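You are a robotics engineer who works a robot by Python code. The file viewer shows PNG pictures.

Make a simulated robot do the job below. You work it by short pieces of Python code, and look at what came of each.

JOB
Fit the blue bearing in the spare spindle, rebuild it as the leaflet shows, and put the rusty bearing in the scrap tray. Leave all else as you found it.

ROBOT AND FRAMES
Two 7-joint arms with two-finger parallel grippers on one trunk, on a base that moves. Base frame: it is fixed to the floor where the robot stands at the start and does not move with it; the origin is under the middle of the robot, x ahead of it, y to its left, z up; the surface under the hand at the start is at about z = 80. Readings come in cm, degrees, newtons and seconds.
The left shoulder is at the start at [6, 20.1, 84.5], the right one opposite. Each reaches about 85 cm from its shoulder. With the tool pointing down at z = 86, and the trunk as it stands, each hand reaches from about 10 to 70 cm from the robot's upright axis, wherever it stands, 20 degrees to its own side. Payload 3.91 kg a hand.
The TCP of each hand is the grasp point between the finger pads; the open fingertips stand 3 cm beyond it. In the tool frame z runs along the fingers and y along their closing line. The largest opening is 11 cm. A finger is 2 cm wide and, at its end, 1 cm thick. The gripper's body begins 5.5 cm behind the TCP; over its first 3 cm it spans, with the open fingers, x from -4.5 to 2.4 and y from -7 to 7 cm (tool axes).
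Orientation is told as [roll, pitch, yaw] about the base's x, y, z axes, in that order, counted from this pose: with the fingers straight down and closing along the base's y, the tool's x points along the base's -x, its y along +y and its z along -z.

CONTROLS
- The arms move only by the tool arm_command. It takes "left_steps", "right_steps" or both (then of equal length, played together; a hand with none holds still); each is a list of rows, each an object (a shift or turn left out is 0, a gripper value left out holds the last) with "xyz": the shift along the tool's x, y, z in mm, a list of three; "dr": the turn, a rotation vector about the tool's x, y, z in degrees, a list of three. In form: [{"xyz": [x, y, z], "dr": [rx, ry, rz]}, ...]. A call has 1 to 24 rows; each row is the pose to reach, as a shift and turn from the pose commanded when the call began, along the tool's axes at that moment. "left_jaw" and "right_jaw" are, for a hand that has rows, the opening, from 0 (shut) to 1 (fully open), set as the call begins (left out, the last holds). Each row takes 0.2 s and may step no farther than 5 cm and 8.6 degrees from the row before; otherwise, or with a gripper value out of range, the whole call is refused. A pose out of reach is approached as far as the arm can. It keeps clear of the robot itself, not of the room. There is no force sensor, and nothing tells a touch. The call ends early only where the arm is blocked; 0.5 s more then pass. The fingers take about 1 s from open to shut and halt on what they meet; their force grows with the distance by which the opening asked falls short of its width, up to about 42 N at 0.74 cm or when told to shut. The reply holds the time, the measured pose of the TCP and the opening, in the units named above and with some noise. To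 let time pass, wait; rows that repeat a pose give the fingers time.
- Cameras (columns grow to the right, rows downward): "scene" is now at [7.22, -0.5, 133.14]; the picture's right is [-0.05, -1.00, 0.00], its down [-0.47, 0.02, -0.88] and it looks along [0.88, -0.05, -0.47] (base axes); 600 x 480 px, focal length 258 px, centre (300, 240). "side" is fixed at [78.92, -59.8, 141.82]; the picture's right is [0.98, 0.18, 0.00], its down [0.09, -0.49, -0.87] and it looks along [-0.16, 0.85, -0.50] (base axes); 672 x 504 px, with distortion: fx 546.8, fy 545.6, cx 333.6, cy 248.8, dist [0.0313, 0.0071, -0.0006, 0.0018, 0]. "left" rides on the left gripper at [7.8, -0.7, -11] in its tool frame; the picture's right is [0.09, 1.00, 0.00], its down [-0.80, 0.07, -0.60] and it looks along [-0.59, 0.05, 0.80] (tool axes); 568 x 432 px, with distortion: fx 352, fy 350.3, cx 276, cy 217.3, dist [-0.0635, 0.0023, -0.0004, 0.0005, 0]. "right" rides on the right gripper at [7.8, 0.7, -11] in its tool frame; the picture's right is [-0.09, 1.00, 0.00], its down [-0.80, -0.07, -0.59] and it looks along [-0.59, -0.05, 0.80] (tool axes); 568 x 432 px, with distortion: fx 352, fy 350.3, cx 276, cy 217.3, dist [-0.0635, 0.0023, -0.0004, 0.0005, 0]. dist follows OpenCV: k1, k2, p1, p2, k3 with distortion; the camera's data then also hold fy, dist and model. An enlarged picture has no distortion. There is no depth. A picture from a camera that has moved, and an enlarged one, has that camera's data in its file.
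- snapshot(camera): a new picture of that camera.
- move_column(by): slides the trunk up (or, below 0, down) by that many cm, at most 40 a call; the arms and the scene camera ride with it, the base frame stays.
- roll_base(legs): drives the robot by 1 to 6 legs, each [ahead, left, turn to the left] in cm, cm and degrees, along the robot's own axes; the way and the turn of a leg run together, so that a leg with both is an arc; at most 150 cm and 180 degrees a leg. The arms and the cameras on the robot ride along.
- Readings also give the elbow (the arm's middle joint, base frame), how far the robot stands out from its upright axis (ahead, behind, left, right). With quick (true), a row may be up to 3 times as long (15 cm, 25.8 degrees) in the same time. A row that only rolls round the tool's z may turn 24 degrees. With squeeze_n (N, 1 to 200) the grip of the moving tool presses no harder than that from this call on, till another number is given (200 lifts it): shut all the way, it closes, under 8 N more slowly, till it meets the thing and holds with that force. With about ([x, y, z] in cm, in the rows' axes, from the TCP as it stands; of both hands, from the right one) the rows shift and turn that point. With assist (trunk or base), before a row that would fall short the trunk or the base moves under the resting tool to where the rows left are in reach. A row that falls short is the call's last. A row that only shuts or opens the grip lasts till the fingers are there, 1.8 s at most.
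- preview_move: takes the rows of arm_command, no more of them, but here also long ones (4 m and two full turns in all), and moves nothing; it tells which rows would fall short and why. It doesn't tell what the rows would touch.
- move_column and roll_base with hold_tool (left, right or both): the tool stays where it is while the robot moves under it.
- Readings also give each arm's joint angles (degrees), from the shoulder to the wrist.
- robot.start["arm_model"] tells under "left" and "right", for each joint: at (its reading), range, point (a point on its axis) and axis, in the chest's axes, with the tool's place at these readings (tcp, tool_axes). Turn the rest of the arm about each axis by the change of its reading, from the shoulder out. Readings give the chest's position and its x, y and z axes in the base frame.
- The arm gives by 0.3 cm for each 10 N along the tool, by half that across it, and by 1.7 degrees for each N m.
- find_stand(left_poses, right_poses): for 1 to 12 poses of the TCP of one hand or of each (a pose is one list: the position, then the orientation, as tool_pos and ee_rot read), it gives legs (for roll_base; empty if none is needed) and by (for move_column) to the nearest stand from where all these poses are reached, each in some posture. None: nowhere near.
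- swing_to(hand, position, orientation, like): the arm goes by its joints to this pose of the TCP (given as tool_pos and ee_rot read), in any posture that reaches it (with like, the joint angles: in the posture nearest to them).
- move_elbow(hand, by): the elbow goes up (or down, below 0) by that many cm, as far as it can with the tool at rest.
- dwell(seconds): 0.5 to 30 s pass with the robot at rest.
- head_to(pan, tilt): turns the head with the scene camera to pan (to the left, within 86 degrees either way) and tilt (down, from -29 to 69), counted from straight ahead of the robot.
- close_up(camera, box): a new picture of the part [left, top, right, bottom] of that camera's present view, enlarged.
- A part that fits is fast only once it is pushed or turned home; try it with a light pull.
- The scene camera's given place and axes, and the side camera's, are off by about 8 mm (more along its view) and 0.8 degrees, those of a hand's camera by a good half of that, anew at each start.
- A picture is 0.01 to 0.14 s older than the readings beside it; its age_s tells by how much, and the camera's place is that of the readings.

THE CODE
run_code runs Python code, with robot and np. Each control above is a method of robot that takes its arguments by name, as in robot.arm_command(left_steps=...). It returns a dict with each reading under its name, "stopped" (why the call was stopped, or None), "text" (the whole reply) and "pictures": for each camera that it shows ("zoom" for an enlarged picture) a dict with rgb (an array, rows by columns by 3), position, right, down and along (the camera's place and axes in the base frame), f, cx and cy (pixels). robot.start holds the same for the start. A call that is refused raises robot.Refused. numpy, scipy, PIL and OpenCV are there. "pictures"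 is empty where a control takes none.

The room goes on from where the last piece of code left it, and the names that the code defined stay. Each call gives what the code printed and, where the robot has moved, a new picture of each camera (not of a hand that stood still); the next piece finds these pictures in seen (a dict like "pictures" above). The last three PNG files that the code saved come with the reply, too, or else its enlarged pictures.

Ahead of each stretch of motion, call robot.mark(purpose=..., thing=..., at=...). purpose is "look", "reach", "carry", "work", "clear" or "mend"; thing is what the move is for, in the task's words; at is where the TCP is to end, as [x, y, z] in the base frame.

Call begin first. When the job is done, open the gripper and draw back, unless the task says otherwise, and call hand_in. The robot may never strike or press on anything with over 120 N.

Request:
begin()

```text
The code runs in /workdir/runs/start0.
time_s: 0.0
left_tool_pos: [38.09, 23.38, 108.12]
left_ee_rot: [0.1, 0.1, 0.0]
left_grip_width: 11.01
left_joint angles: [-15.7, 7.2, 6.3, 66.0, -21.1, 113.2, 14.7]
left_elbow: [10.15, 30.42, 116.43]
right_tool_pos: [41.42, -16.55, 107.56]
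right_ee_rot: [0.0, 0.1, 0.0]
right_grip_width: 11.0
right_joint angles: [-21.4, 16.2, 8.9, 60.6, -21.4, 112.4, 23.6]
right_elbow: [14.54, -28.08, 116.29]
trunk travel left (down, up): [-28.9, 30.1]
robot x, y, heading: [0.21, -0.26, 0.1]
stands out: [46.3, 28.7, 37.8, 35.7]
chest position: [0.25, 0.08, 84.48]
chest axes: [[1.0, 0.0, -0.0014], [0.0, 1.0, -0.0002], [0.0014, 0.0002, 1.0]]
head pan, tilt: [-2.9, 28.0]
at 0 s; pictures: scene, right, left, side
```

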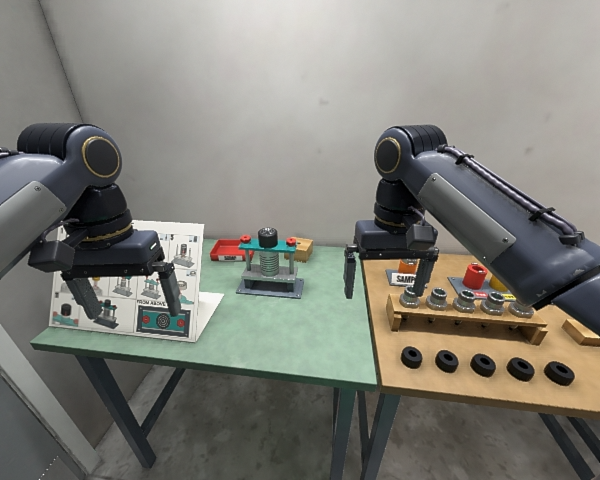

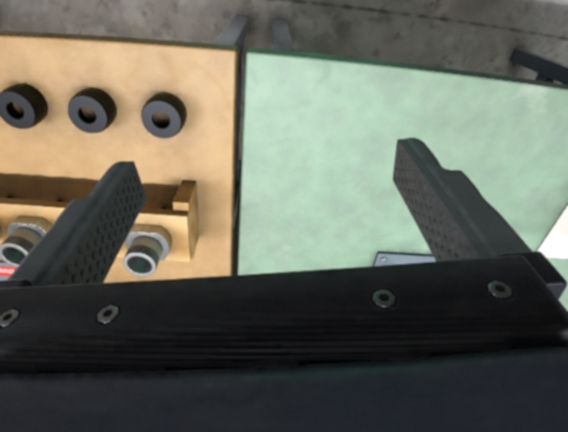

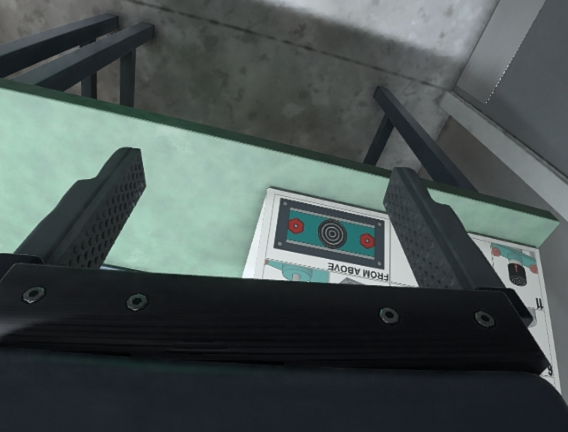

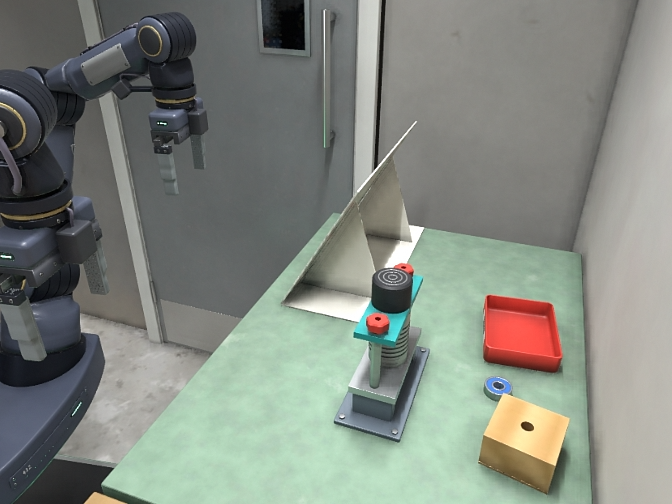

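```python
from PIL import Image
import cv2, json
print(robot.start.keys())
print(robot.start['arm_model'])
def save(p,name):
    Image.fromarray(p['rgb']).save(name)
def zoom(cam,box,name):
    r=robot.close_up(camera=cam,box=box)
    p=r['pictures']['zoom']; save(p,name); 
    print({k:(v if k!='rgb' else v.shape) for k,v in p.items()})
    return p
z1=zoom('scene',[40,210,220,350],'z1.png')
z2=zoom('scene',[205,215,325,305],'z2.png')
z3=zoom('side',[320,250,470,450],'z3.png')
```

```text
dict_keys(['stopped', 'text', 'time_s', 'left_tool_pos', 'left_ee_rot', 'left_grip_width', 'left_joint angles', 'left_elbow', 'right_tool_pos', 'right_ee_rot', 'right_grip_width', 'right_joint angles', 'right_elbow', 'trunk travel left (down, up)', 'robot x, y, heading', 'stands out', 'chest position', 'chest axes', 'head pan, tilt', 'pictures', 'arm_model'])
{'left': {'at': [-15.68, 7.19, 6.3, 65.97, -21.12, 113.19, 14.67], 'range': [[-129.0, 129.0], [-84.0, 118.0], [-147.0, 147.0], [2.0, 152.0], [-164.0, 164.0], [-115.0, 115.0], [-172.0, 172.0]], 'point': [[5.9, 14.61, -15.09], [5.88, 20.13, 0.03], [7.09, 23.25, 9.6], [9.91, 30.55, 31.93], [18.78, 28.22, 35.88], [37.63, 23.29, 44.27], [37.65, 23.29, 37.27]], 'axis': [[-0.0013, 0.3428, 0.9394], [0.2707, 0.9045, -0.3296], [-0.1192, -0.3083, -0.9438], [0.374, 0.8666, -0.3303], [-0.8886, 0.2328, -0.3954], [0.2531, 0.9674, 0.0007], [-0.0018, -0.0002, 1.0]], 'slides': [False, False, False, False, False, False, False], 'tcp': [37.67, 23.29, 23.77], 'tool_axes': [[-1.0, -0.0001, -0.0018], [-0.0001, 1.0, 0.0002], [0.0018, 0.0002, -1.0]]}, 'right': {'at': [-21.41, 16.2, 8.95, 60.62, -21.41, 112.37, 23.58], 'range': [[-129.0, 129.0], [-84.0, 118.0], [-147.0, 147.0], [2.0, 152.0], [-164.0, 164.0], [-115.0, 115.0], [-172.0, 172.0]], 'point': [[5.9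, -14.63, -15.09], [5.88, -20.15, 0.03], [8.5, -22.52, 9.53], [14.61, -28.06, 31.71], [23.07, -24.37, 35.52], [41.04, -16.52, 43.63], [41.05, -16.52, 36.63]], 'axis': [[0.0013, 0.343, -0.9393], [-0.3654, 0.8745, 0.3189], [0.2584, -0.2338, 0.9373], [-0.5001, 0.7978, 0.3368], [0.847, 0.3696, 0.3821], [-0.3998, 0.9166, -0.0006], [0.0017, 0.0002, -1.0]], 'slides': [False, False, False, False, False, False, False], 'tcp': [41.08, -16.52, 23.13], 'tool_axes': [[-1.0, 0.0004, -0.0017], [0.0004, 1.0, 0.0002], [0.0017, 0.0002, -1.0]]}}
{'position': array([  7.22,  -0.5 , 133.14]), 'right': array([-5.110e-02, -9.987e-01,  2.000e-04]), 'down': array([-0.4701,  0.0238, -0.8823]), 'along': array([ 0.8812, -0.0452, -0.4707]), 'f': 860.2, 'cx': 866.7, 'cy': 106.7, 'age_s': 0.11, 'rgb': (480, 600, 3)}
{'position': array([  7.22,  -0.5 , 133.14]), 'right': array([-5.110e-02, -9.987e-01,  2.000e-04]), 'down': array([-0.4701,  0.0238, -0.8823]), 'along': array([ 0.8812, -0.0452, -0.4707]), 'f': 1290.3, 'cx': 475.0, 'cy': 140.0, 'age_s': 0.11, 'rgb': (480, 600, 3)}
{'position': array([ 78.92, -59.8 , 141.82]), 'right': array([0.9835, 0.1808, 0.    ]), 'down': array([ 0.09  , -0.4896, -0.8673]), 'along': array([-0.1568,  0.853 , -0.4978]), 'f': 1384.3, 'cx': 181.1, 'cy': -3.1, 'age_s': 0.127, 'rgb': (506, 672, 3)}
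at 0 s; pictures: z1.png, z2.png, z3.png
```

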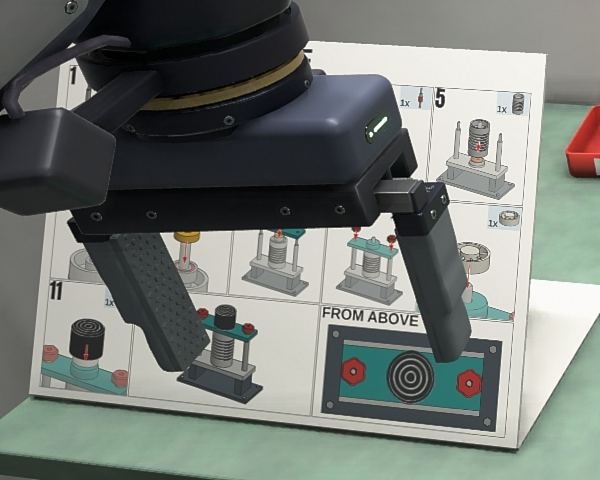

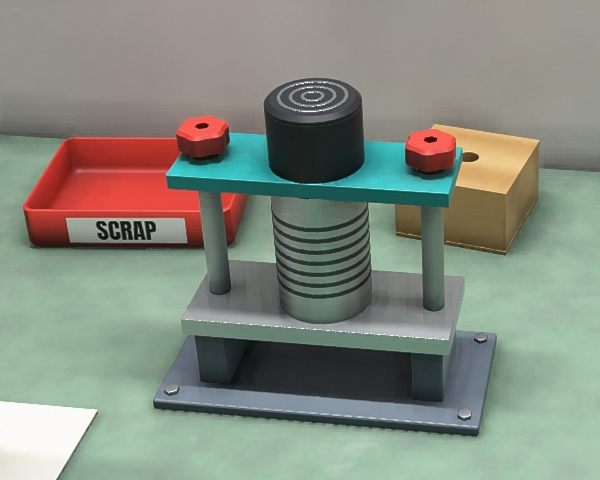

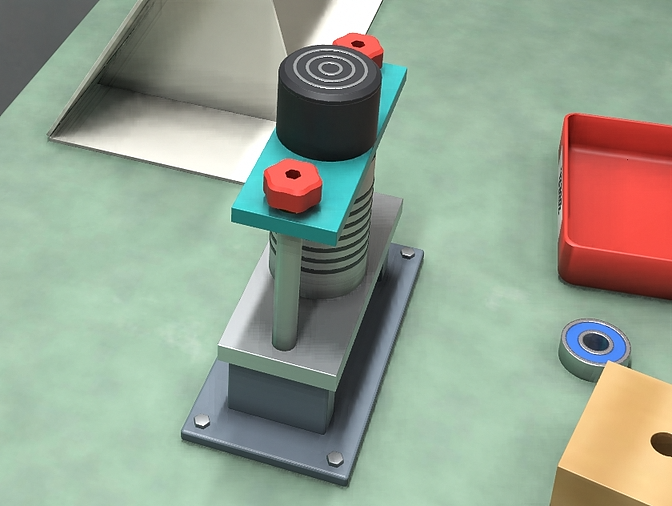

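```python
z1=zoom('scene',[370,240,600,400],'z1.png')
z2=zoom('left',[230,150,568,400],'z2.png')
z3=zoom('side',[450,280,600,500],'z3.png')
```

```text
{'position': array([  7.22,  -0.5 , 133.14]), 'right': array([-5.110e-02, -9.987e-01,  2.000e-04]), 'down': array([-0.4701,  0.0238, -0.8823]), 'along': array([ 0.8812, -0.0452, -0.4707]), 'f': 673.2, 'cx': -182.6, 'cy': 31.3, 'age_s': 0.11, 'rgb': (480, 600, 3)}
{'position': array([ 30.21,  22.51, 119.03]), 'right': array([-8.710e-02,  9.962e-01,  1.000e-04]), 'down': array([0.8024, 0.0701, 0.5928]), 'along': array([ 0.5905,  0.0517, -0.8054]), 'f': 556.0, 'cx': 74.1, 'cy': 117.4, 'age_s': 0.126, 'rgb': (434, 568, 3)}
{'position': array([ 78.92, -59.8 , 141.82]), 'right': array([0.9835, 0.1808, 0.    ]), 'down': array([ 0.09  , -0.4896, -0.8673]), 'along': array([-0.1568,  0.853 , -0.4978]), 'f': 1264.5, 'cx': -102.0, 'cy': -71.9, 'age_s': 0.127, 'rgb': (506, 672, 3)}
at 0 s; pictures: z1.png, z2.png, z3.png
```

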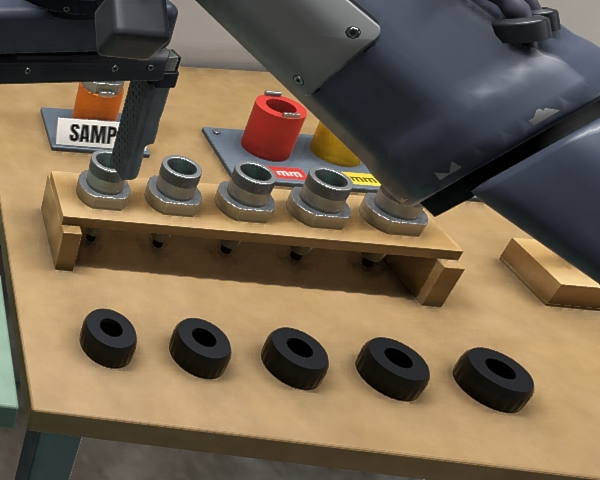

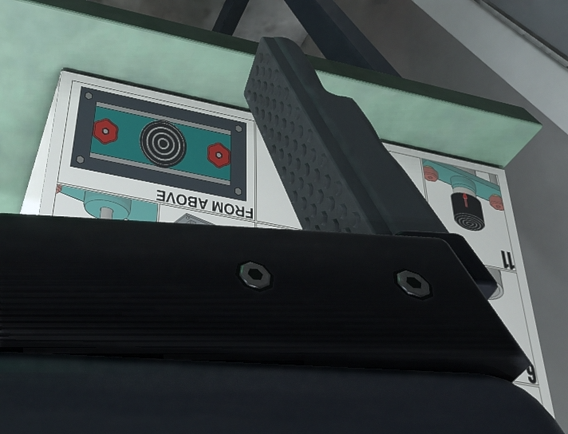

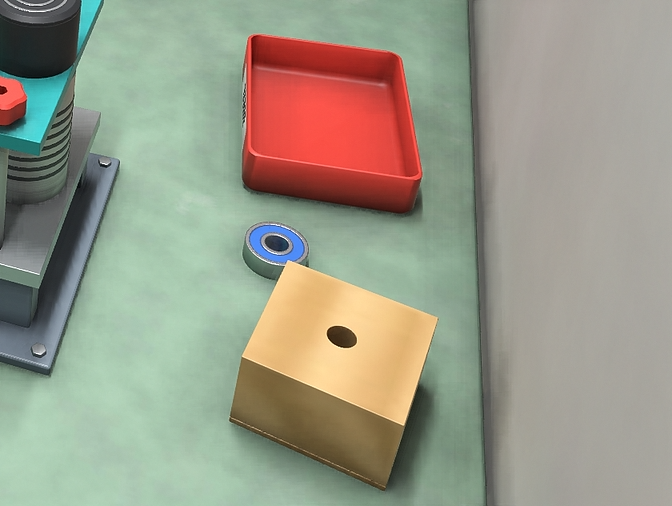

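```python
from scipy.spatial.transform import Rotation as Rot
np.set_printoptions(precision=2,suppress=True)
def ray(p,u,v):
    if 'dist' in p and p.get('dist') is not None:
        K=np.array([[p['f'],0,p['cx']],[0,p.get('fy',p['f']),p['cy']],[0,0,1]])
        xy=cv2.undistortPoints(np.array([[[u,v]]],float),K,np.array(p['dist'],float))[0,0]
    else:
        xy=np.array([(u-p['cx'])/p['f'],(v-p['cy'])/p['f']])
    d=np.array(p['along'])+xy[0]*np.array(p['right'])+xy[1]*np.array(p['down'])
    return np.array(p['position'],float),d/np.linalg.norm(d)
def tri(*rs):
    A=np.zeros((3,3));b=np.zeros(3)
    for o,d in rs:
        M=np.eye(3)-np.outer(d,d);A+=M;b+=M@o
    x=np.linalg.solve(A,b)
    return x,[float(np.linalg.norm(np.cross(x-o,d))) for o,d in rs]
def onz(p,u,v,z):
    o,d=ray(p,u,v);return o+d*(z-o[2])/d[2]
def proj(p,X):
    X=np.array(X,float)-p['position']
    x=X@p['right']/(X@p['along']);y=X@p['down']/(X@p['along'])
    if 'dist' in p and p.get('dist') is not None:
        k1,k2,p1,p2,k3=p['dist'];r2=x*x+y*y;s=1+k1*r2+k2*r2**2+k3*r2**3
        x,y=x*s+2*p1*x*y+p2*(r2+2*x*x),y*s+p1*(r2+2*y*y)+2*p2*x*y
        return np.array([p['f']*x+p['cx'],p.get('fy',p['f'])*y+p['cy']])
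    return np.array([p['f']*x+p['cx'],p['f']*y+p['cy']])
A=zoom('scene',[205,215,325,305],'z2.png')
B=zoom('side',[320,250,470,450],'z3.png')
C=z3
pts={'captop':((313,96),(330,68)),'nutR':((431,139),(292,174)),'nutL':((203,124),(359,43)),
'boltFR':((464,413),(201,421)),'boltBR':((481,337),(335,459)),'tealFR':((452,190),(232,208)),'tealBR':((463,147),(338,232)),'greyFR':((454,341),(218,346)),'greyBR':((464,277),(337,378)),'baseFR':((480,428),(181,434))}
for k,(a,b) in pts.items(): print(k,tri(ray(A,*a),ray(B,*b)))
print('block hole',tri(ray(A,470,157),ray(C,342,337)))
print('block FRtop',tri(ray(A,508,195),ray(C,242,357)))
print('block BRtop',tri(ray(A,539,140),ray(C,406,424)))
print('block FRbot',tri(ray(A,506,254),ray(C,230,421)))
print('tray BL top',tri(ray(A,68,138),ray(C,402,54)))
print('tray FL top',tri(ray(A,24,208),ray(C,249,36)))
print({k:v for k,v in robot.start['pictures']['side'].items() if k!='rgb'})
```

```text
{'position': array([  7.22,  -0.5 , 133.14]), 'right': array([-0.05, -1.  ,  0.  ]), 'down': array([-0.47,  0.02, -0.88]), 'along': array([ 0.88, -0.05, -0.47]), 'f': 1290.3, 'cx': 475.0, 'cy': 140.0, 'age_s': 0.11, 'rgb': (480, 600, 3)}
{'position': array([ 78.92, -59.8 , 141.82]), 'right': array([0.98, 0.18, 0.  ]), 'down': array([ 0.09, -0.49, -0.87]), 'along': array([-0.16,  0.85, -0.5 ]), 'f': 1384.3, 'cx': 181.1, 'cy': -3.1, 'age_s': 0.127, 'rgb': (506, 672, 3)}
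captop (array([75.33,  5.5 , 99.97]), [0.04395611056652872, 0.043956110566554484])
nutR (array([74.08, -1.33, 97.58]), [0.017879389705142343, 0.017879389705152782])
nutL (array([76.61, 12.27, 97.64]), [0.03653153633037001, 0.0365315363303898])
boltFR (array([69.71, -3.08, 80.54]), [0.07569899102271656, 0.0756989910227237])
boltBR (array([77.57, -4.52, 80.5 ]), [0.006907594297192958, 0.006907594297175484])
tealFR (array([71.11, -2.46, 95.8 ]), [0.0016788874907608382, 0.0016788874907839113])
tealBR (array([76.74, -3.29, 95.61]), [0.07284917066895283, 0.07284917066894614])
greyFR (array([70.43, -2.41, 85.7 ]), [0.09720870437961328, 0.09720870437960512])
greyBR (array([77.3 , -3.39, 85.57]), [0.011719911448713722, 0.011719911448749013])
baseFR (array([68.68, -4.  , 80.22]), [0.04466754105913604, 0.0446675410591284])
block hole (array([94.76, -4.55, 84.98]), [0.0920354406521086, 0.09203544065212527])
block FRtop (array([89.  , -7.05, 84.91]), [0.12367999505020076, 0.12367999505019821])
block BRtop (array([ 97.41, -10.14,  84.94]), [0.12378437404538767, 0.1237843740453833])
block FRbot (array([89.06, -7.03, 79.62]), [0.031791744337833674, 0.031791744337832085])
tray BL top (array([103.5 ,  28.45,  82.9 ]), [0.08084839903172268, 0.08084839903174781])
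tray FL top (array([91.71, 28.94, 83.04]), [0.11272136550812756, 0.11272136550811113])
{'position': array([ 78.92, -59.8 , 141.82]), 'right': array([0.98, 0.18, 0.  ]), 'down': array([ 0.09, -0.49, -0.87]), 'along': array([-0.16,  0.85, -0.5 ]), 'f': 546.8, 'cx': 333.6, 'cy': 248.8, 'fy': 545.6, 'dist': array([ 0.03,  0.01, -0.  ,  0.  ,  0.  ]), 'model': 'radial', 'age_s': 0.127}
at 0 s; pictures: z2.png, z3.png
```

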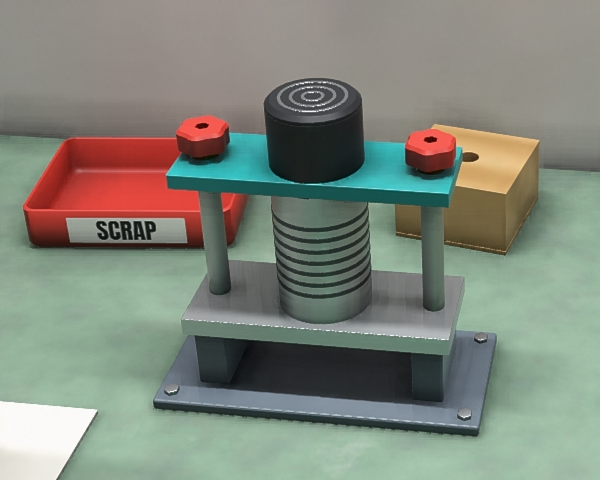

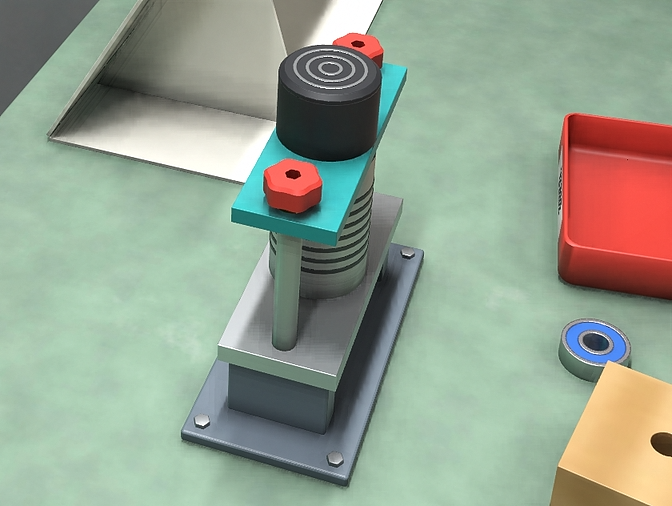

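```python
S=robot.start['pictures']['scene'];D=robot.start['pictures']['side']
print('leaf top R',tri(ray(S,204,224),ray(D,416,122)))
print('leaf bot R',tri(ray(S,195,342),ray(D,281,305)))
print('leaf back R',onz(S,224,294,79.7))
print('leaf bot L',onz(S,49,326,79.7))
for n,uv in {'FR':(377,385),'FL':(31,343),'BR':(358,248),'BL':(205,238),'t2FL':(381,388),'t2FR':(599,411)}.items(): print(n,onz(S,*uv,79.7))
for n,uv in {'FR':(103,483),'FL':(335,213),'BL':(581,253),'B':(592,500)}.items(): print(n,onz(D,*uv,79.7))
print('bearing',onz(C,277,243,81.2), onz(C,243,243,81.2),onz(C,310,246,81.2))
for uv in [(249,36),(402,54),(422,178),(244,153)]: print('tray',onz(C,*uv,83))
print(robot.start['text'])
print(robot.find_stand(left_poses=[[97,21,90,0,0,0],[75,5,110,0,0,0]],right_poses=[[95,-5,90,0,0,0],[75,5,110,0,0,0]])['text'])
```

```text
leaf top R (array([ 74.26,  24.09, 110.12]), [6.680560762460885, 6.680560762460925])
leaf bot R (array([53.45, 23.31, 79.96]), [0.2550365279338443, 0.255036527933847])
leaf back R [72.28 20.2  79.7 ]
leaf bot L [61.31 64.75 79.7 ]
FR [ 40.5  -18.74  79.7 ]
FL [55.72 64.77 79.7 ]
BR [ 98.98 -29.35  79.7 ]
BL [111.31  36.61  79.7 ]
t2FL [ 39.81 -19.38  79.7 ]
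t2FR [ 33.08 -60.59  79.7 ]
FR [ 40.94 -19.    79.7 ]
FL [56.35 64.97 79.7 ]
BL [114.    54.74  79.7 ]
B [102.68  -9.97  79.7 ]
bearing [92.54  6.89 81.2 ] [90.3   6.48 81.2 ] [94.69  7.   81.2 ]
tray [91.66 28.81 83.  ]
tray [103.51  28.44  83.  ]
tray [102.52  13.26  83.  ]
tray [90.5  13.75 83.  ]
time_s: 0.0
left_tool_pos: [38.09, 23.38, 108.12]
left_ee_rot: [0.1, 0.1, 0.0]
left_grip_width: 11.01
left_joint angles: [-15.7, 7.2, 6.3, 66.0, -21.1, 113.2, 14.7]
left_elbow: [10.15, 30.42, 116.43]
right_tool_pos: [41.42, -16.55, 107.56]
right_ee_rot: [0.0, 0.1, 0.0]
right_grip_width: 11.0
right_joint angles: [-21.4, 16.2, 8.9, 60.6, -21.4, 112.4, 23.6]
right_elbow: [14.54, -28.08, 116.29]
trunk travel left (down, up): [-28.9, 30.1]
robot x, y, heading: [0.21, -0.26, 0.1]
stands out: [46.3, 28.7, 37.8, 35.7]
chest position: [0.25, 0.08, 84.48]
chest axes: [[1.0, 0.0, -0.0014], [0.0, 1.0, -0.0002], [0.0014, 0.0002, 1.0]]
head pan, tilt: [-2.9, 28.0]
legs: [[37.5, 22.5, 0.0]]
by: 30.0
at 0 s; pictures: scene, side
```

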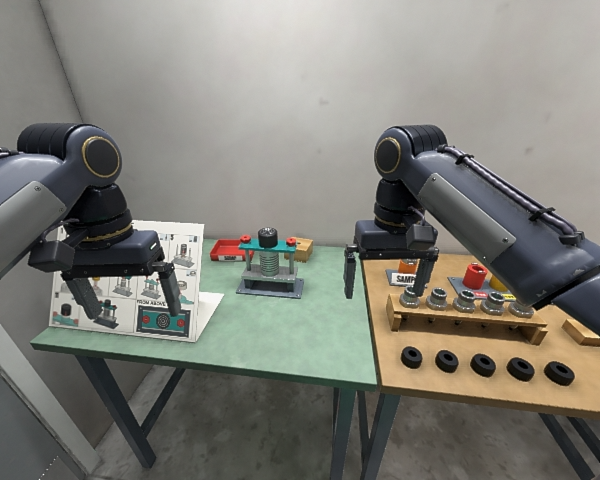

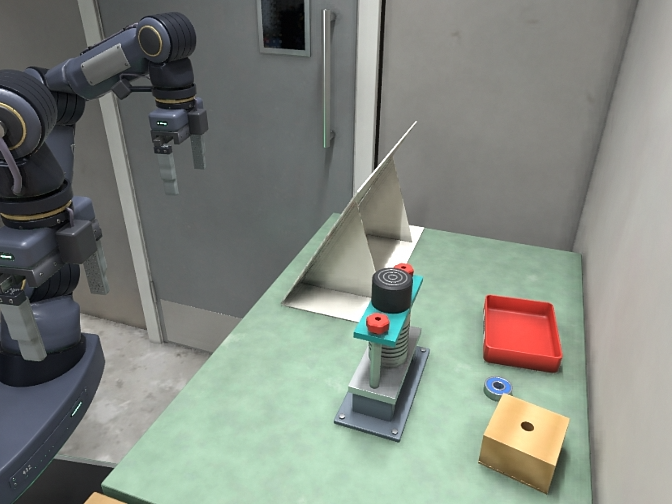

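```python
print('leaf top R',tri(ray(S,204,224),ray(D,395,155)))
robot.mark(purpose='look',thing='leaflet',at=[41.4,-16.5,133.5])
r=robot.move_column(by=26)
print(r['text'])
```

```text
leaf top R (array([ 72.41,  23.2 , 107.76]), [3.72242231487909, 3.7224223148790863])
time_s: 3.7
left_tool_pos: [38.1, 23.45, 134.1]
left_ee_rot: [0.1, 0.1, 0.0]
left_grip_width: 11.01
left_joint angles: [-15.5, 7.4, 6.6, 65.6, -21.2, 113.4, 14.7]
left_elbow: [10.35, 30.29, 142.25]
right_tool_pos: [41.42, -16.57, 133.44]
right_ee_rot: [0.0, 0.1, 0.0]
right_grip_width: 11.0
right_joint angles: [-21.5, 16.2, 8.8, 60.4, -21.4, 112.6, 23.5]
right_elbow: [14.71, -27.98, 142.1]
trunk travel left (down, up): [-54.9, 4.1]
robot x, y, heading: [0.21, -0.26, 0.1]
stands out: [46.4, 28.7, 37.8, 35.7]
chest position: [0.24, -0.01, 110.44]
chest axes: [[1.0, 0.0, -0.0015], [0.0, 1.0, -0.0002], [0.0015, 0.0002, 1.0]]
head pan, tilt: [-2.9, 28.0]
at 4 s; pictures: scene, right, left, side
```

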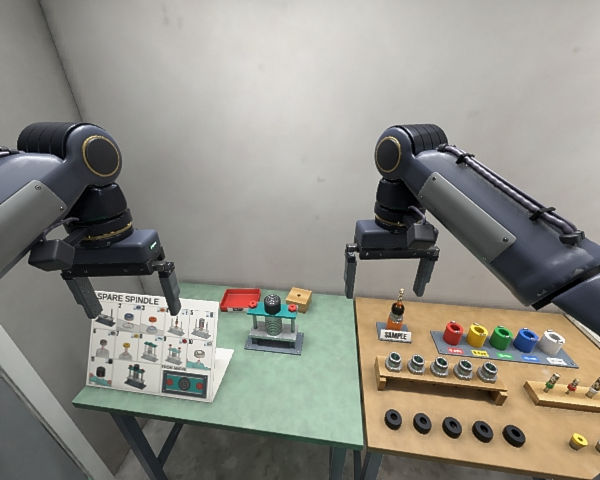

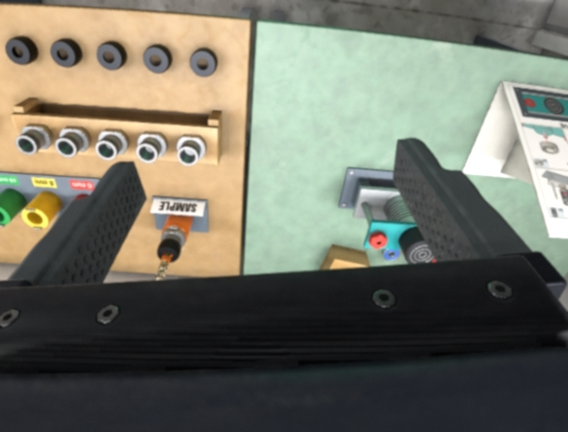

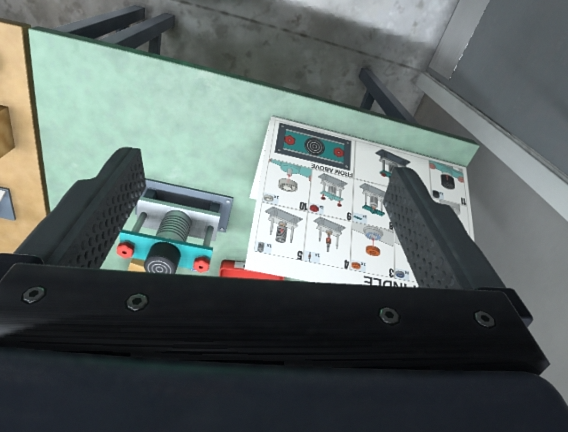

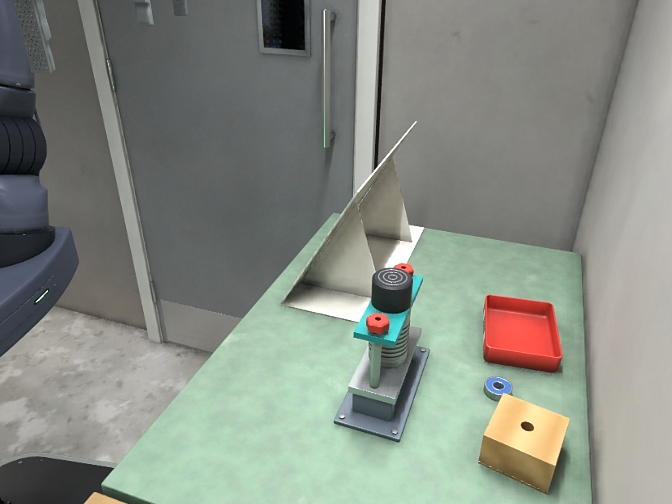

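```python
def zoom(cam,box,name=None,rot=False,up=1):
    r=robot.close_up(camera=cam,box=[int(b) for b in box])
    p=r['pictures']['zoom']
    if name:
        im=Image.fromarray(p['rgb'])
        if rot: im=im.rotate(180)
        if up!=1: im=im.resize((int(im.width*up),int(im.height*up)),Image.LANCZOS)
        im.save(name)
    return p
S2=seen['scene'];L2=seen['left'];R2=seen['right']
a=zoom('scene',[75,285,225,405],'z1.png',up=1.6)
b=zoom('scene',[80,295,160,365],'z2.png',up=1.6)
c=zoom('left',[245,175,395,289],'z3.png',rot=True,up=1.8)
```

```text
at 4 s; pictures: z1.png, z2.png, z3.png
```

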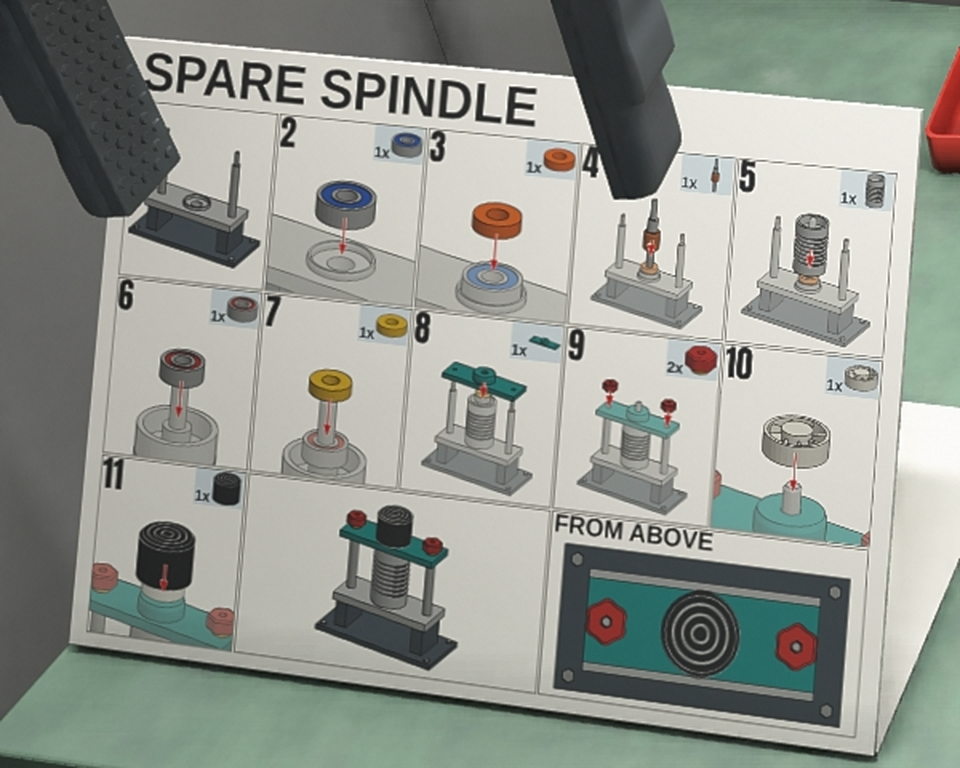

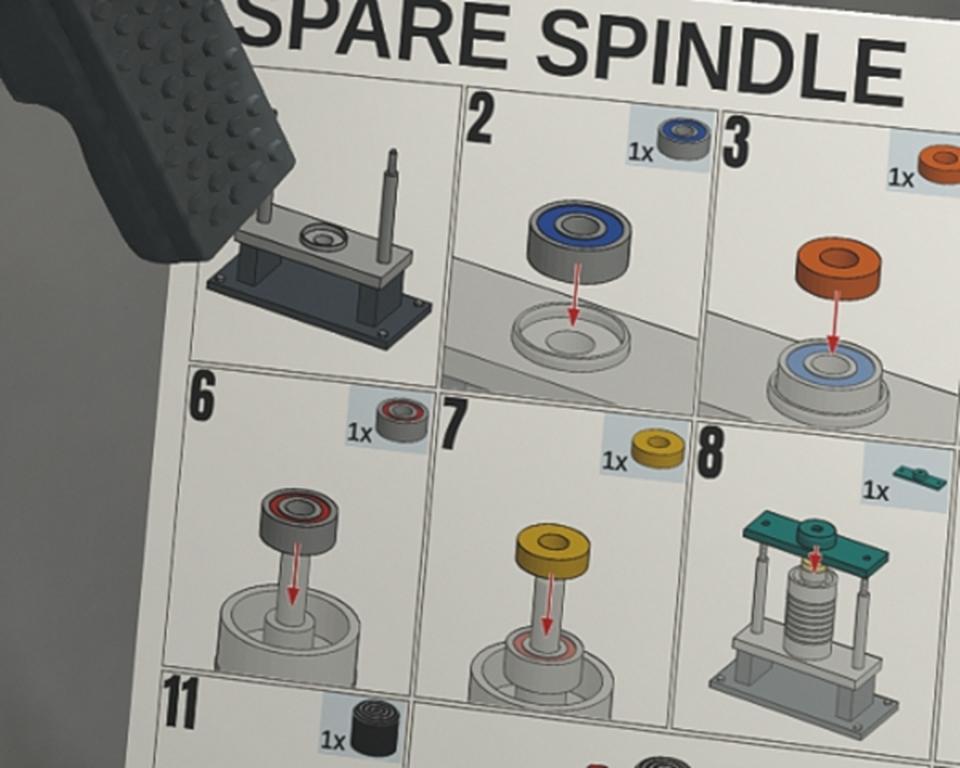

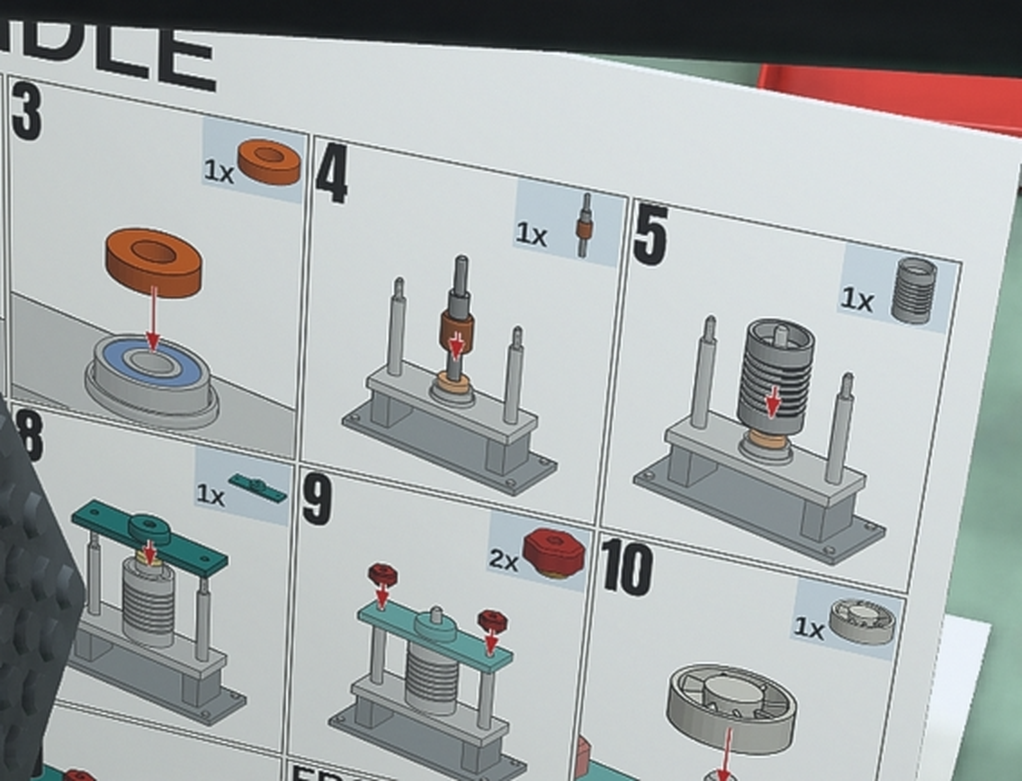

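```python
a=zoom('left',[290,205,365,262],'z1.png',rot=True,up=1.8)
b=zoom('left',[255,160,345,228],'z2.png',rot=True,up=1.8)
c=zoom('left',[390,140,480,208],'z3.png',rot=True,up=1.8)
```

```text
at 4 s; pictures: z1.png, z2.png, z3.png
```

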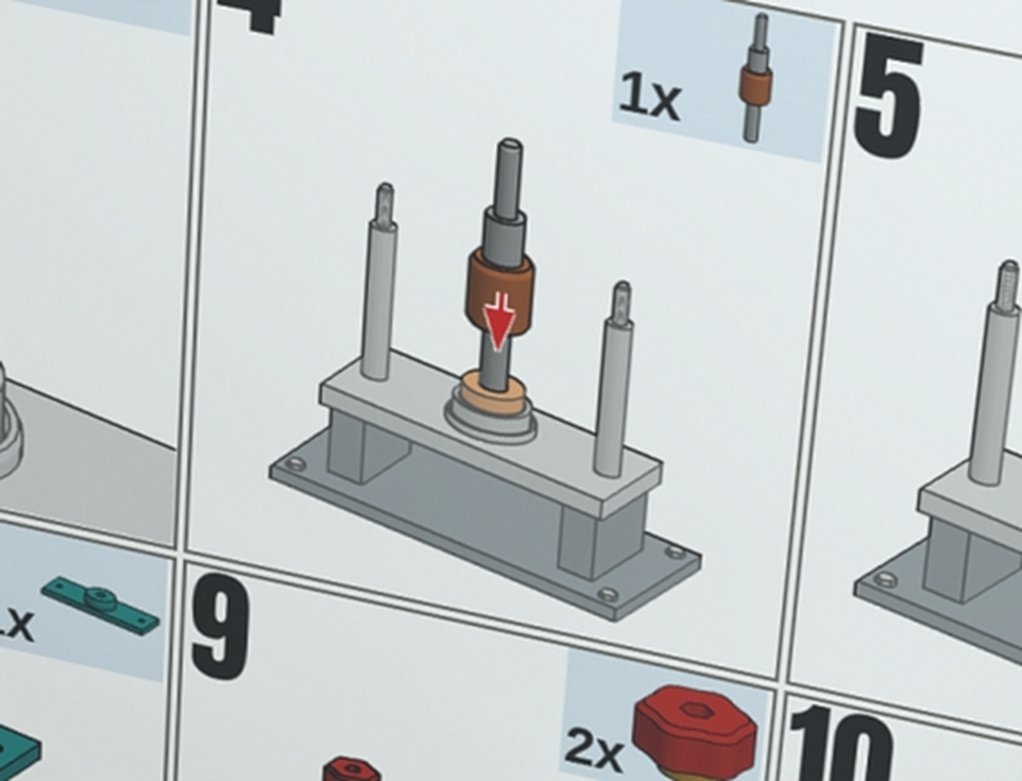

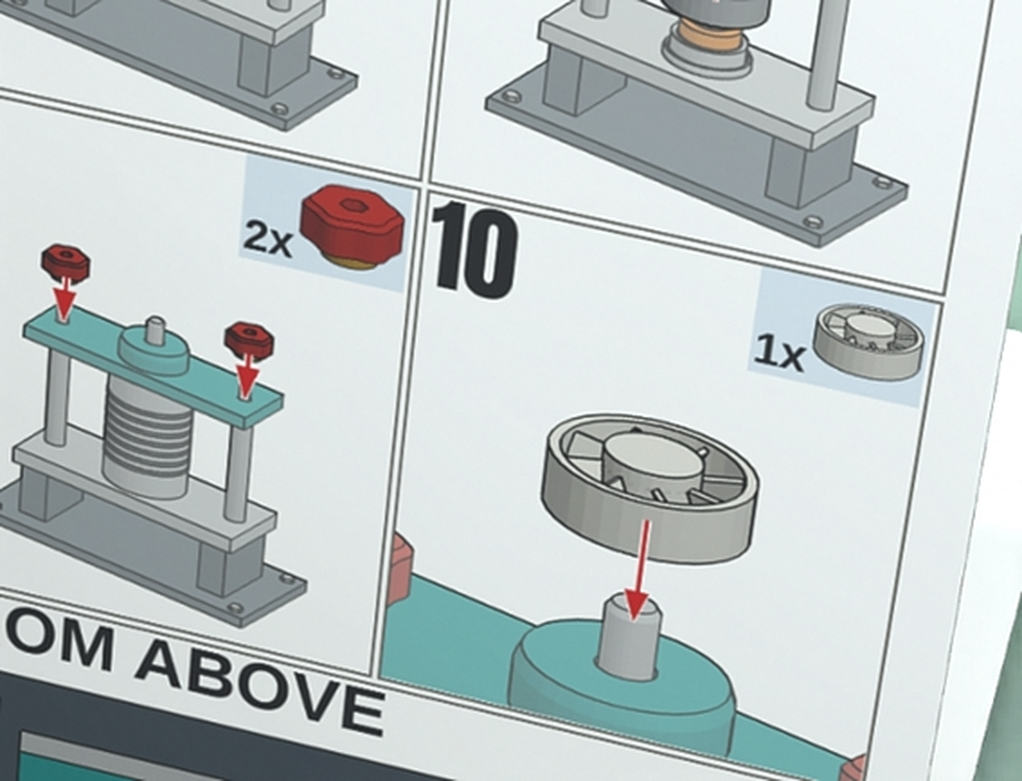

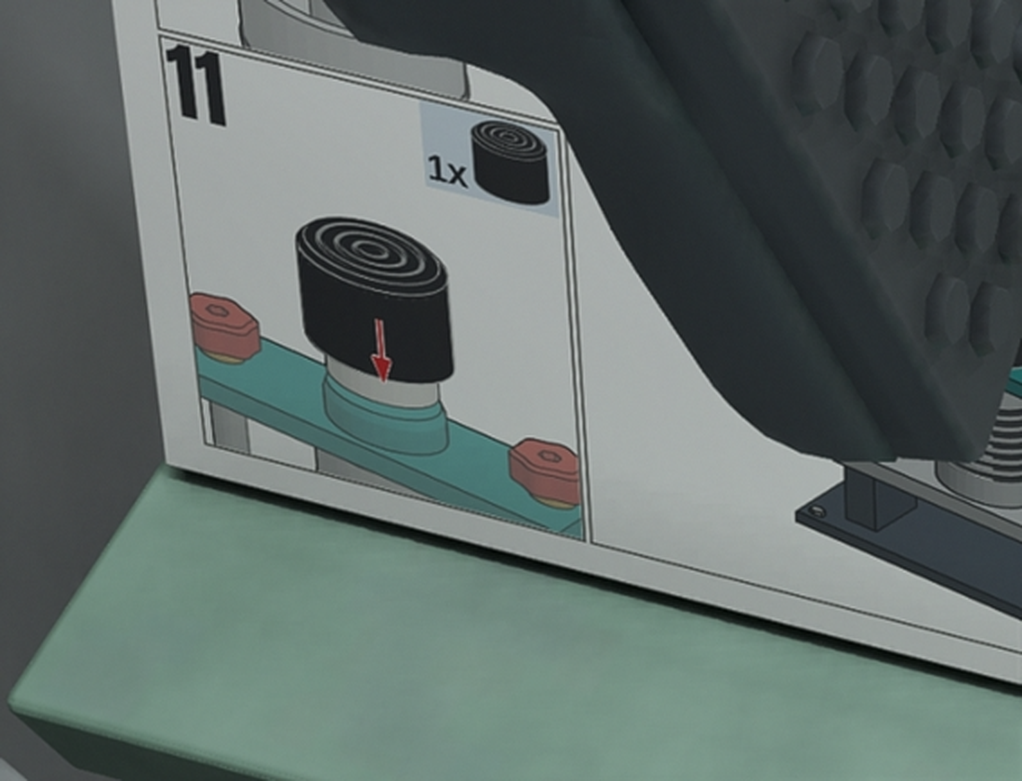

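```python
th=np.radians(-10.4)
N=np.array([np.cos(th),np.sin(th),0]);T=np.array([-np.sin(th),np.cos(th),0]);Z=np.array([0,0,1.])
def nt(X): X=np.array(X);return np.array([X@N,X@T,X[2]])
def W(n,t,z): return n*N+t*T+z*Z
print('left foot',nt(onz(S,148,467,0)), nt(onz(L2,366,70,0)))
L1=robot.start['pictures']['left'];R1=robot.start['pictures']['right']
print('left foot',nt(onz(L1,382,88,0)))
print('right feet',nt(onz(L1,150,27,0)),nt(onz(L1,113,18,0)),nt(onz(L2,170,18,0)),nt(onz(L2,139,10,0)))
print('right feet R',nt(onz(R1,281,20,0)),nt(onz(R1,241,17,0)))
for k,v in {'FR':[40.7,-19,80],'FL':[56,65,80],'spindle':[75.33,5.5,100],'block':[94.8,-4.55,85],'bearing':[92.54,6.89,81],'tray':[97,21,83],'leafBR':[53.45,23.3,80],'leafback':[72.28,20.2,80]}.items(): print(k,nt(v))
D2=seen['side']
for X in [[5.9,-14.6,95.3],[20,0,90],[15,0,90],[20,0,80],[25,0,85],[28,0,30],[28,-20,30],[25,20,30]]: print(X,proj(D2,X))
print('leaf top R',tri(ray(S,204,224),ray(S2,219,302)),tri(ray(S2,219,302),ray(D,358,204)))
a=zoom('side',[0,200,300,504],'z1.png',up=1.3)
print(robot.find_stand(right_poses=[[97,17,90,0,0,0],[95,-5,95,0,0,0],[75,5,110,0,0,0]])['text'])
```

```text
left foot [48.61 69.63  0.  ] [49.13 71.47  0.  ]
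left foot [48.79 70.67  0.  ]
right feet [50.31 -5.63  0.  ] [ 50.48 -16.93   0.  ] [50.98 -5.42  0.  ] [ 51.09 -16.82   0.  ]
right feet R [49.3  -6.86  0.  ] [ 49.55 -18.84   0.  ]
FR [ 43.46 -11.34  80.  ]
FL [43.35 74.04 80.  ]
spindle [ 73.1   19.01 100.  ]
block [94.06 12.64 85.  ]
bearing [89.78 23.48 81.  ]
tray [91.62 38.17 83.  ]
leafBR [48.37 32.57 80.  ]
leafback [67.45 32.92 80.  ]
[5.9, -14.6, 95.3] [-153.41  337.6 ]
[20, 0, 90] [ 31.84 314.96]
[15, 0, 90] [  2.77 311.61]
[20, 0, 80] [ 48.38 363.75]
[25, 0, 85] [ 69.01 343.54]
[28, 0, 30] [144.4  552.78]
[28, -20, 30] [ 88.06 666.36]
[25, 20, 30] [173.11 469.16]
leaf top R (array([ 68.52,  20.91, 105.7 ]), [0.008169341050931497, 0.00816934105091869]) (array([ 68.66,  20.74, 104.53]), [0.8775377234375736, 0.8775377234375795])
legs: [[30.0, 22.5, 0.0], [0.0, 0.0, 30.0]]
by: 0.0
at 4 s; pictures: scene, side, z1.png
```

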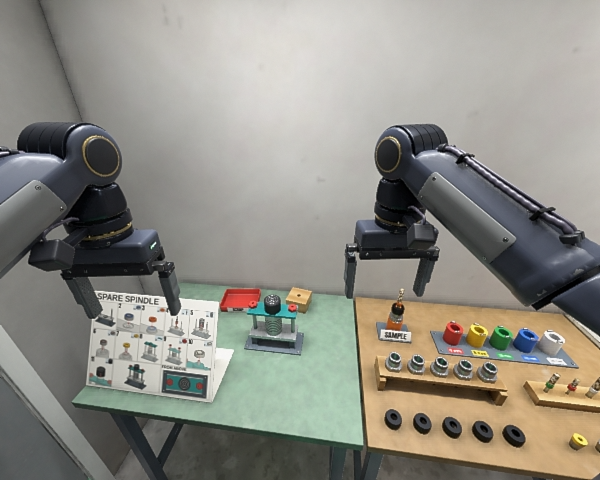

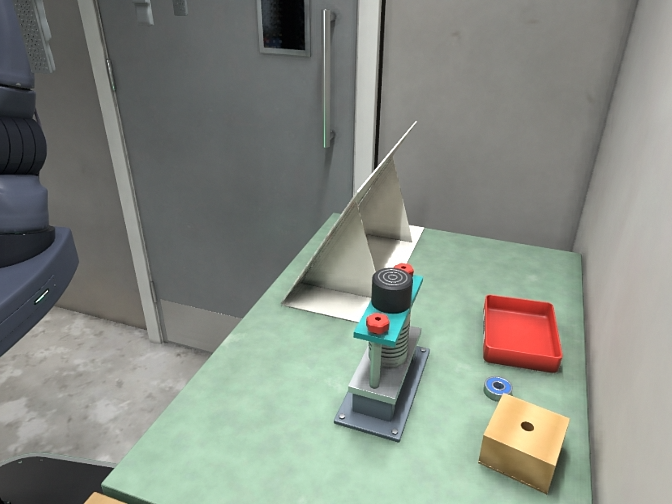

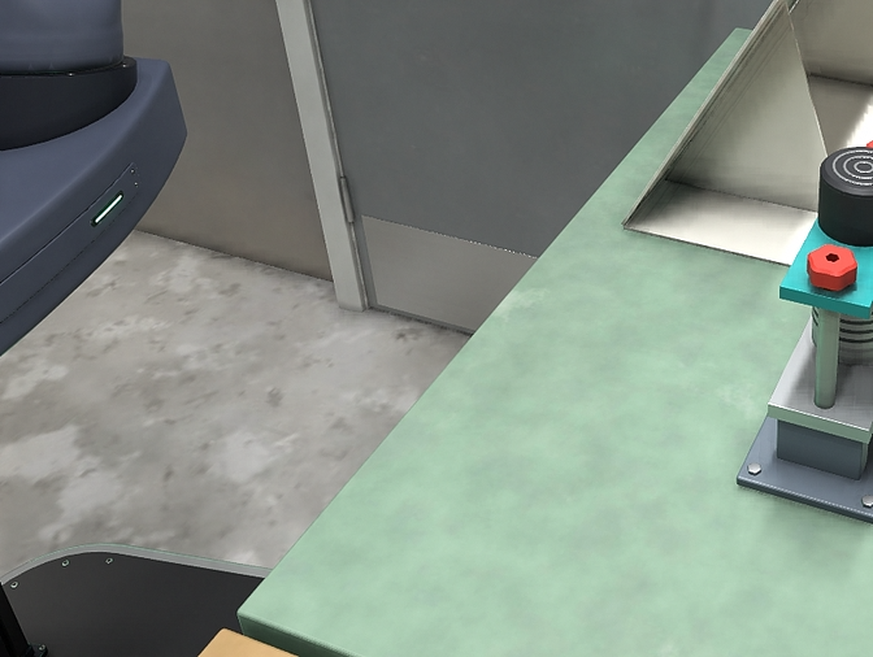

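```python
def shifted(rayy,dz): return (rayy[0]+np.array([0,0,dz]),rayy[1])
print('light',tri(shifted(ray(D,79,406),26),ray(D2,41,297)))
print('corner',tri(shifted(ray(D,99,335),26),ray(D2,70,229)),tri(shifted(ray(D,105,362),26),ray(D2,78,260)))
for z in [15,20,25,30,35]:
    print(z,onz(D2,5,463,z),onz(D2,35,457,z),onz(D2,108,467,z))
for xx in [10,14,18]:
  for uv in [(0,356),(55,305)]:
    o,d=ray(D2,*uv);print(xx,uv,o+d*(xx-o[0])/d[0])
# kinematic model
AM=robot.start['arm_model']
def fk(hand,q):
    m=AM[hand];R=np.eye(3);p=np.zeros(3);pts=[]
    for i in range(7):
        ax=np.array(m['axis'][i]);ax=ax/np.linalg.norm(ax);c=np.array(m['point'][i])
        Ri=Rot.from_rotvec(ax*np.radians(q[i]-m['at'][i])).as_matrix()
        pts.append(R@c+p)
        p=p+R@(c-Ri@c);R=R@Ri
    return R@np.array(m['tcp'])+p,R@np.array(m['tool_axes']).T,pts
R0=np.diag([-1.,1,-1])
def Rrpy(rpy): return Rot.from_euler('xyz',rpy,degrees=True).as_matrix()@R0
def rpyR(R): return Rot.from_matrix(R@R0.T).as_euler('xyz',degrees=True)
print(fk('right',r['right_joint angles'])[:2])
for h in ['left','right']:
    P=np.array(AM[h]['point']);print(np.linalg.norm(P[3]-P[1]),np.linalg.norm(P[5]-P[3]),np.linalg.norm(np.array(AM[h]['tcp'])-P[5]))
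```

```text
light (array([15.92,  7.51, 87.84]), [0.24179772430532162, 0.24179772430530747])
corner (array([11.9 , 23.38, 92.31]), [0.013964138419964994, 0.013964138419970375]) (array([13.26, 21.43, 86.6 ]), [0.062122338068626444, 0.06212233806861049])
15 [-28.37  24.83  15.  ] [-21.63  27.94  15.  ] [-0.   28.31 15.  ]
20 [-24.14  21.49  20.  ] [-17.67  24.48  20.  ] [ 3.11 24.84 20.  ]
25 [-19.91  18.15  25.  ] [-13.71  21.02  25.  ] [ 6.22 21.36 25.  ]
30 [-15.68  14.82  30.  ] [-9.74 17.56 30.  ] [ 9.33 17.89 30.  ]
35 [-11.45  11.48  35.  ] [-5.78 14.1  35.  ] [12.44 14.41 35.  ]
10 (0, 356) [10.    1.16 79.18]
10 (55, 305) [10.   16.12 79.2 ]
14 (0, 356) [14.   -2.38 82.81]
14 (55, 305) [14.   11.71 82.84]
18 (0, 356) [18.   -5.92 86.45]
18 (55, 305) [18.    7.3  86.47]
(array([ 41.05, -16.59,  23.23]), array([[-1.,  0.,  0.],
       [ 0.,  1., -0.],
       [-0., -0., -1.]]))
33.79981212965539 31.19906408852676 20.500039024353104
33.79945857554526 31.205815163203155 20.500039024353104
at 4 s; pictures: none, as the robot has not moved
```

```python
print('left wall',nt(onz(D2,160,345,0)),nt(onz(D2,30,308,0)))
robot.mark(purpose='reach',thing='spare spindle',at=[72.7,11.4,133.4])
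r=robot.roll_base(legs=[[11,21,0],[20,7,0]])
print(r['text'])
r=robot.head_to(pan=-27,tilt=54)
print(r['text'])
```

```text
left wall [-36.58  89.81   0.  ] [-104.49   90.87    0.  ]
time_s: 7.1
left_tool_pos: [69.74, 50.63, 134.09]
left_ee_rot: [-0.1, 0.2, 0.1]
left_grip_width: 11.01
left_joint angles: [-15.5, 7.4, 6.5, 65.6, -21.2, 113.5, 14.6]
left_elbow: [42.0, 57.7, 142.37]
right_tool_pos: [73.13, 10.84, 133.45]
right_ee_rot: [0.0, 0.2, 0.1]
right_grip_width: 11.0
right_joint angles: [-21.5, 16.3, 8.8, 60.3, -21.4, 112.6, 23.5]
right_elbow: [46.71, -0.65, 142.16]
trunk travel left (down, up): [-54.8, 4.2]
robot x, y, heading: [31.52, 26.84, 0.4]
stands out: [46.5, 28.7, 37.8, 35.7]
chest position: [31.93, 27.26, 110.41]
chest axes: [[1.0, 0.0028, -0.0019], [-0.0028, 1.0, -0.0003], [0.0019, 0.0003, 1.0]]
head pan, tilt: [-2.9, 28.0]
time_s: 8.4
left_tool_pos: [69.68, 50.71, 134.2]
left_ee_rot: [-0.1, 0.1, 0.1]
left_grip_width: 11.01
left_joint angles: [-15.5, 7.3, 6.6, 65.6, -21.2, 113.5, 14.6]
left_elbow: [41.81, 57.9, 142.33]
right_tool_pos: [73.05, 10.92, 133.42]
right_ee_rot: [0.0, 0.1, 0.1]
right_grip_width: 11.0
right_joint angles: [-21.5, 16.3, 8.8, 60.3, -21.4, 112.6, 23.5]
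right_elbow: [46.63, -0.71, 141.97]
trunk travel left (down, up): [-54.8, 4.2]
robot x, y, heading: [31.5, 26.83, 0.4]
stands out: [46.4, 28.7, 37.8, 35.7]
chest position: [31.85, 27.36, 110.36]
chest axes: [[1.0, 0.0028, -0.0014], [-0.0028, 1.0, -0.0001], [0.0014, 0.0001, 1.0]]
head pan, tilt: [-27.0, 54.1]
at 8 s; pictures: scene, right, left, side
```

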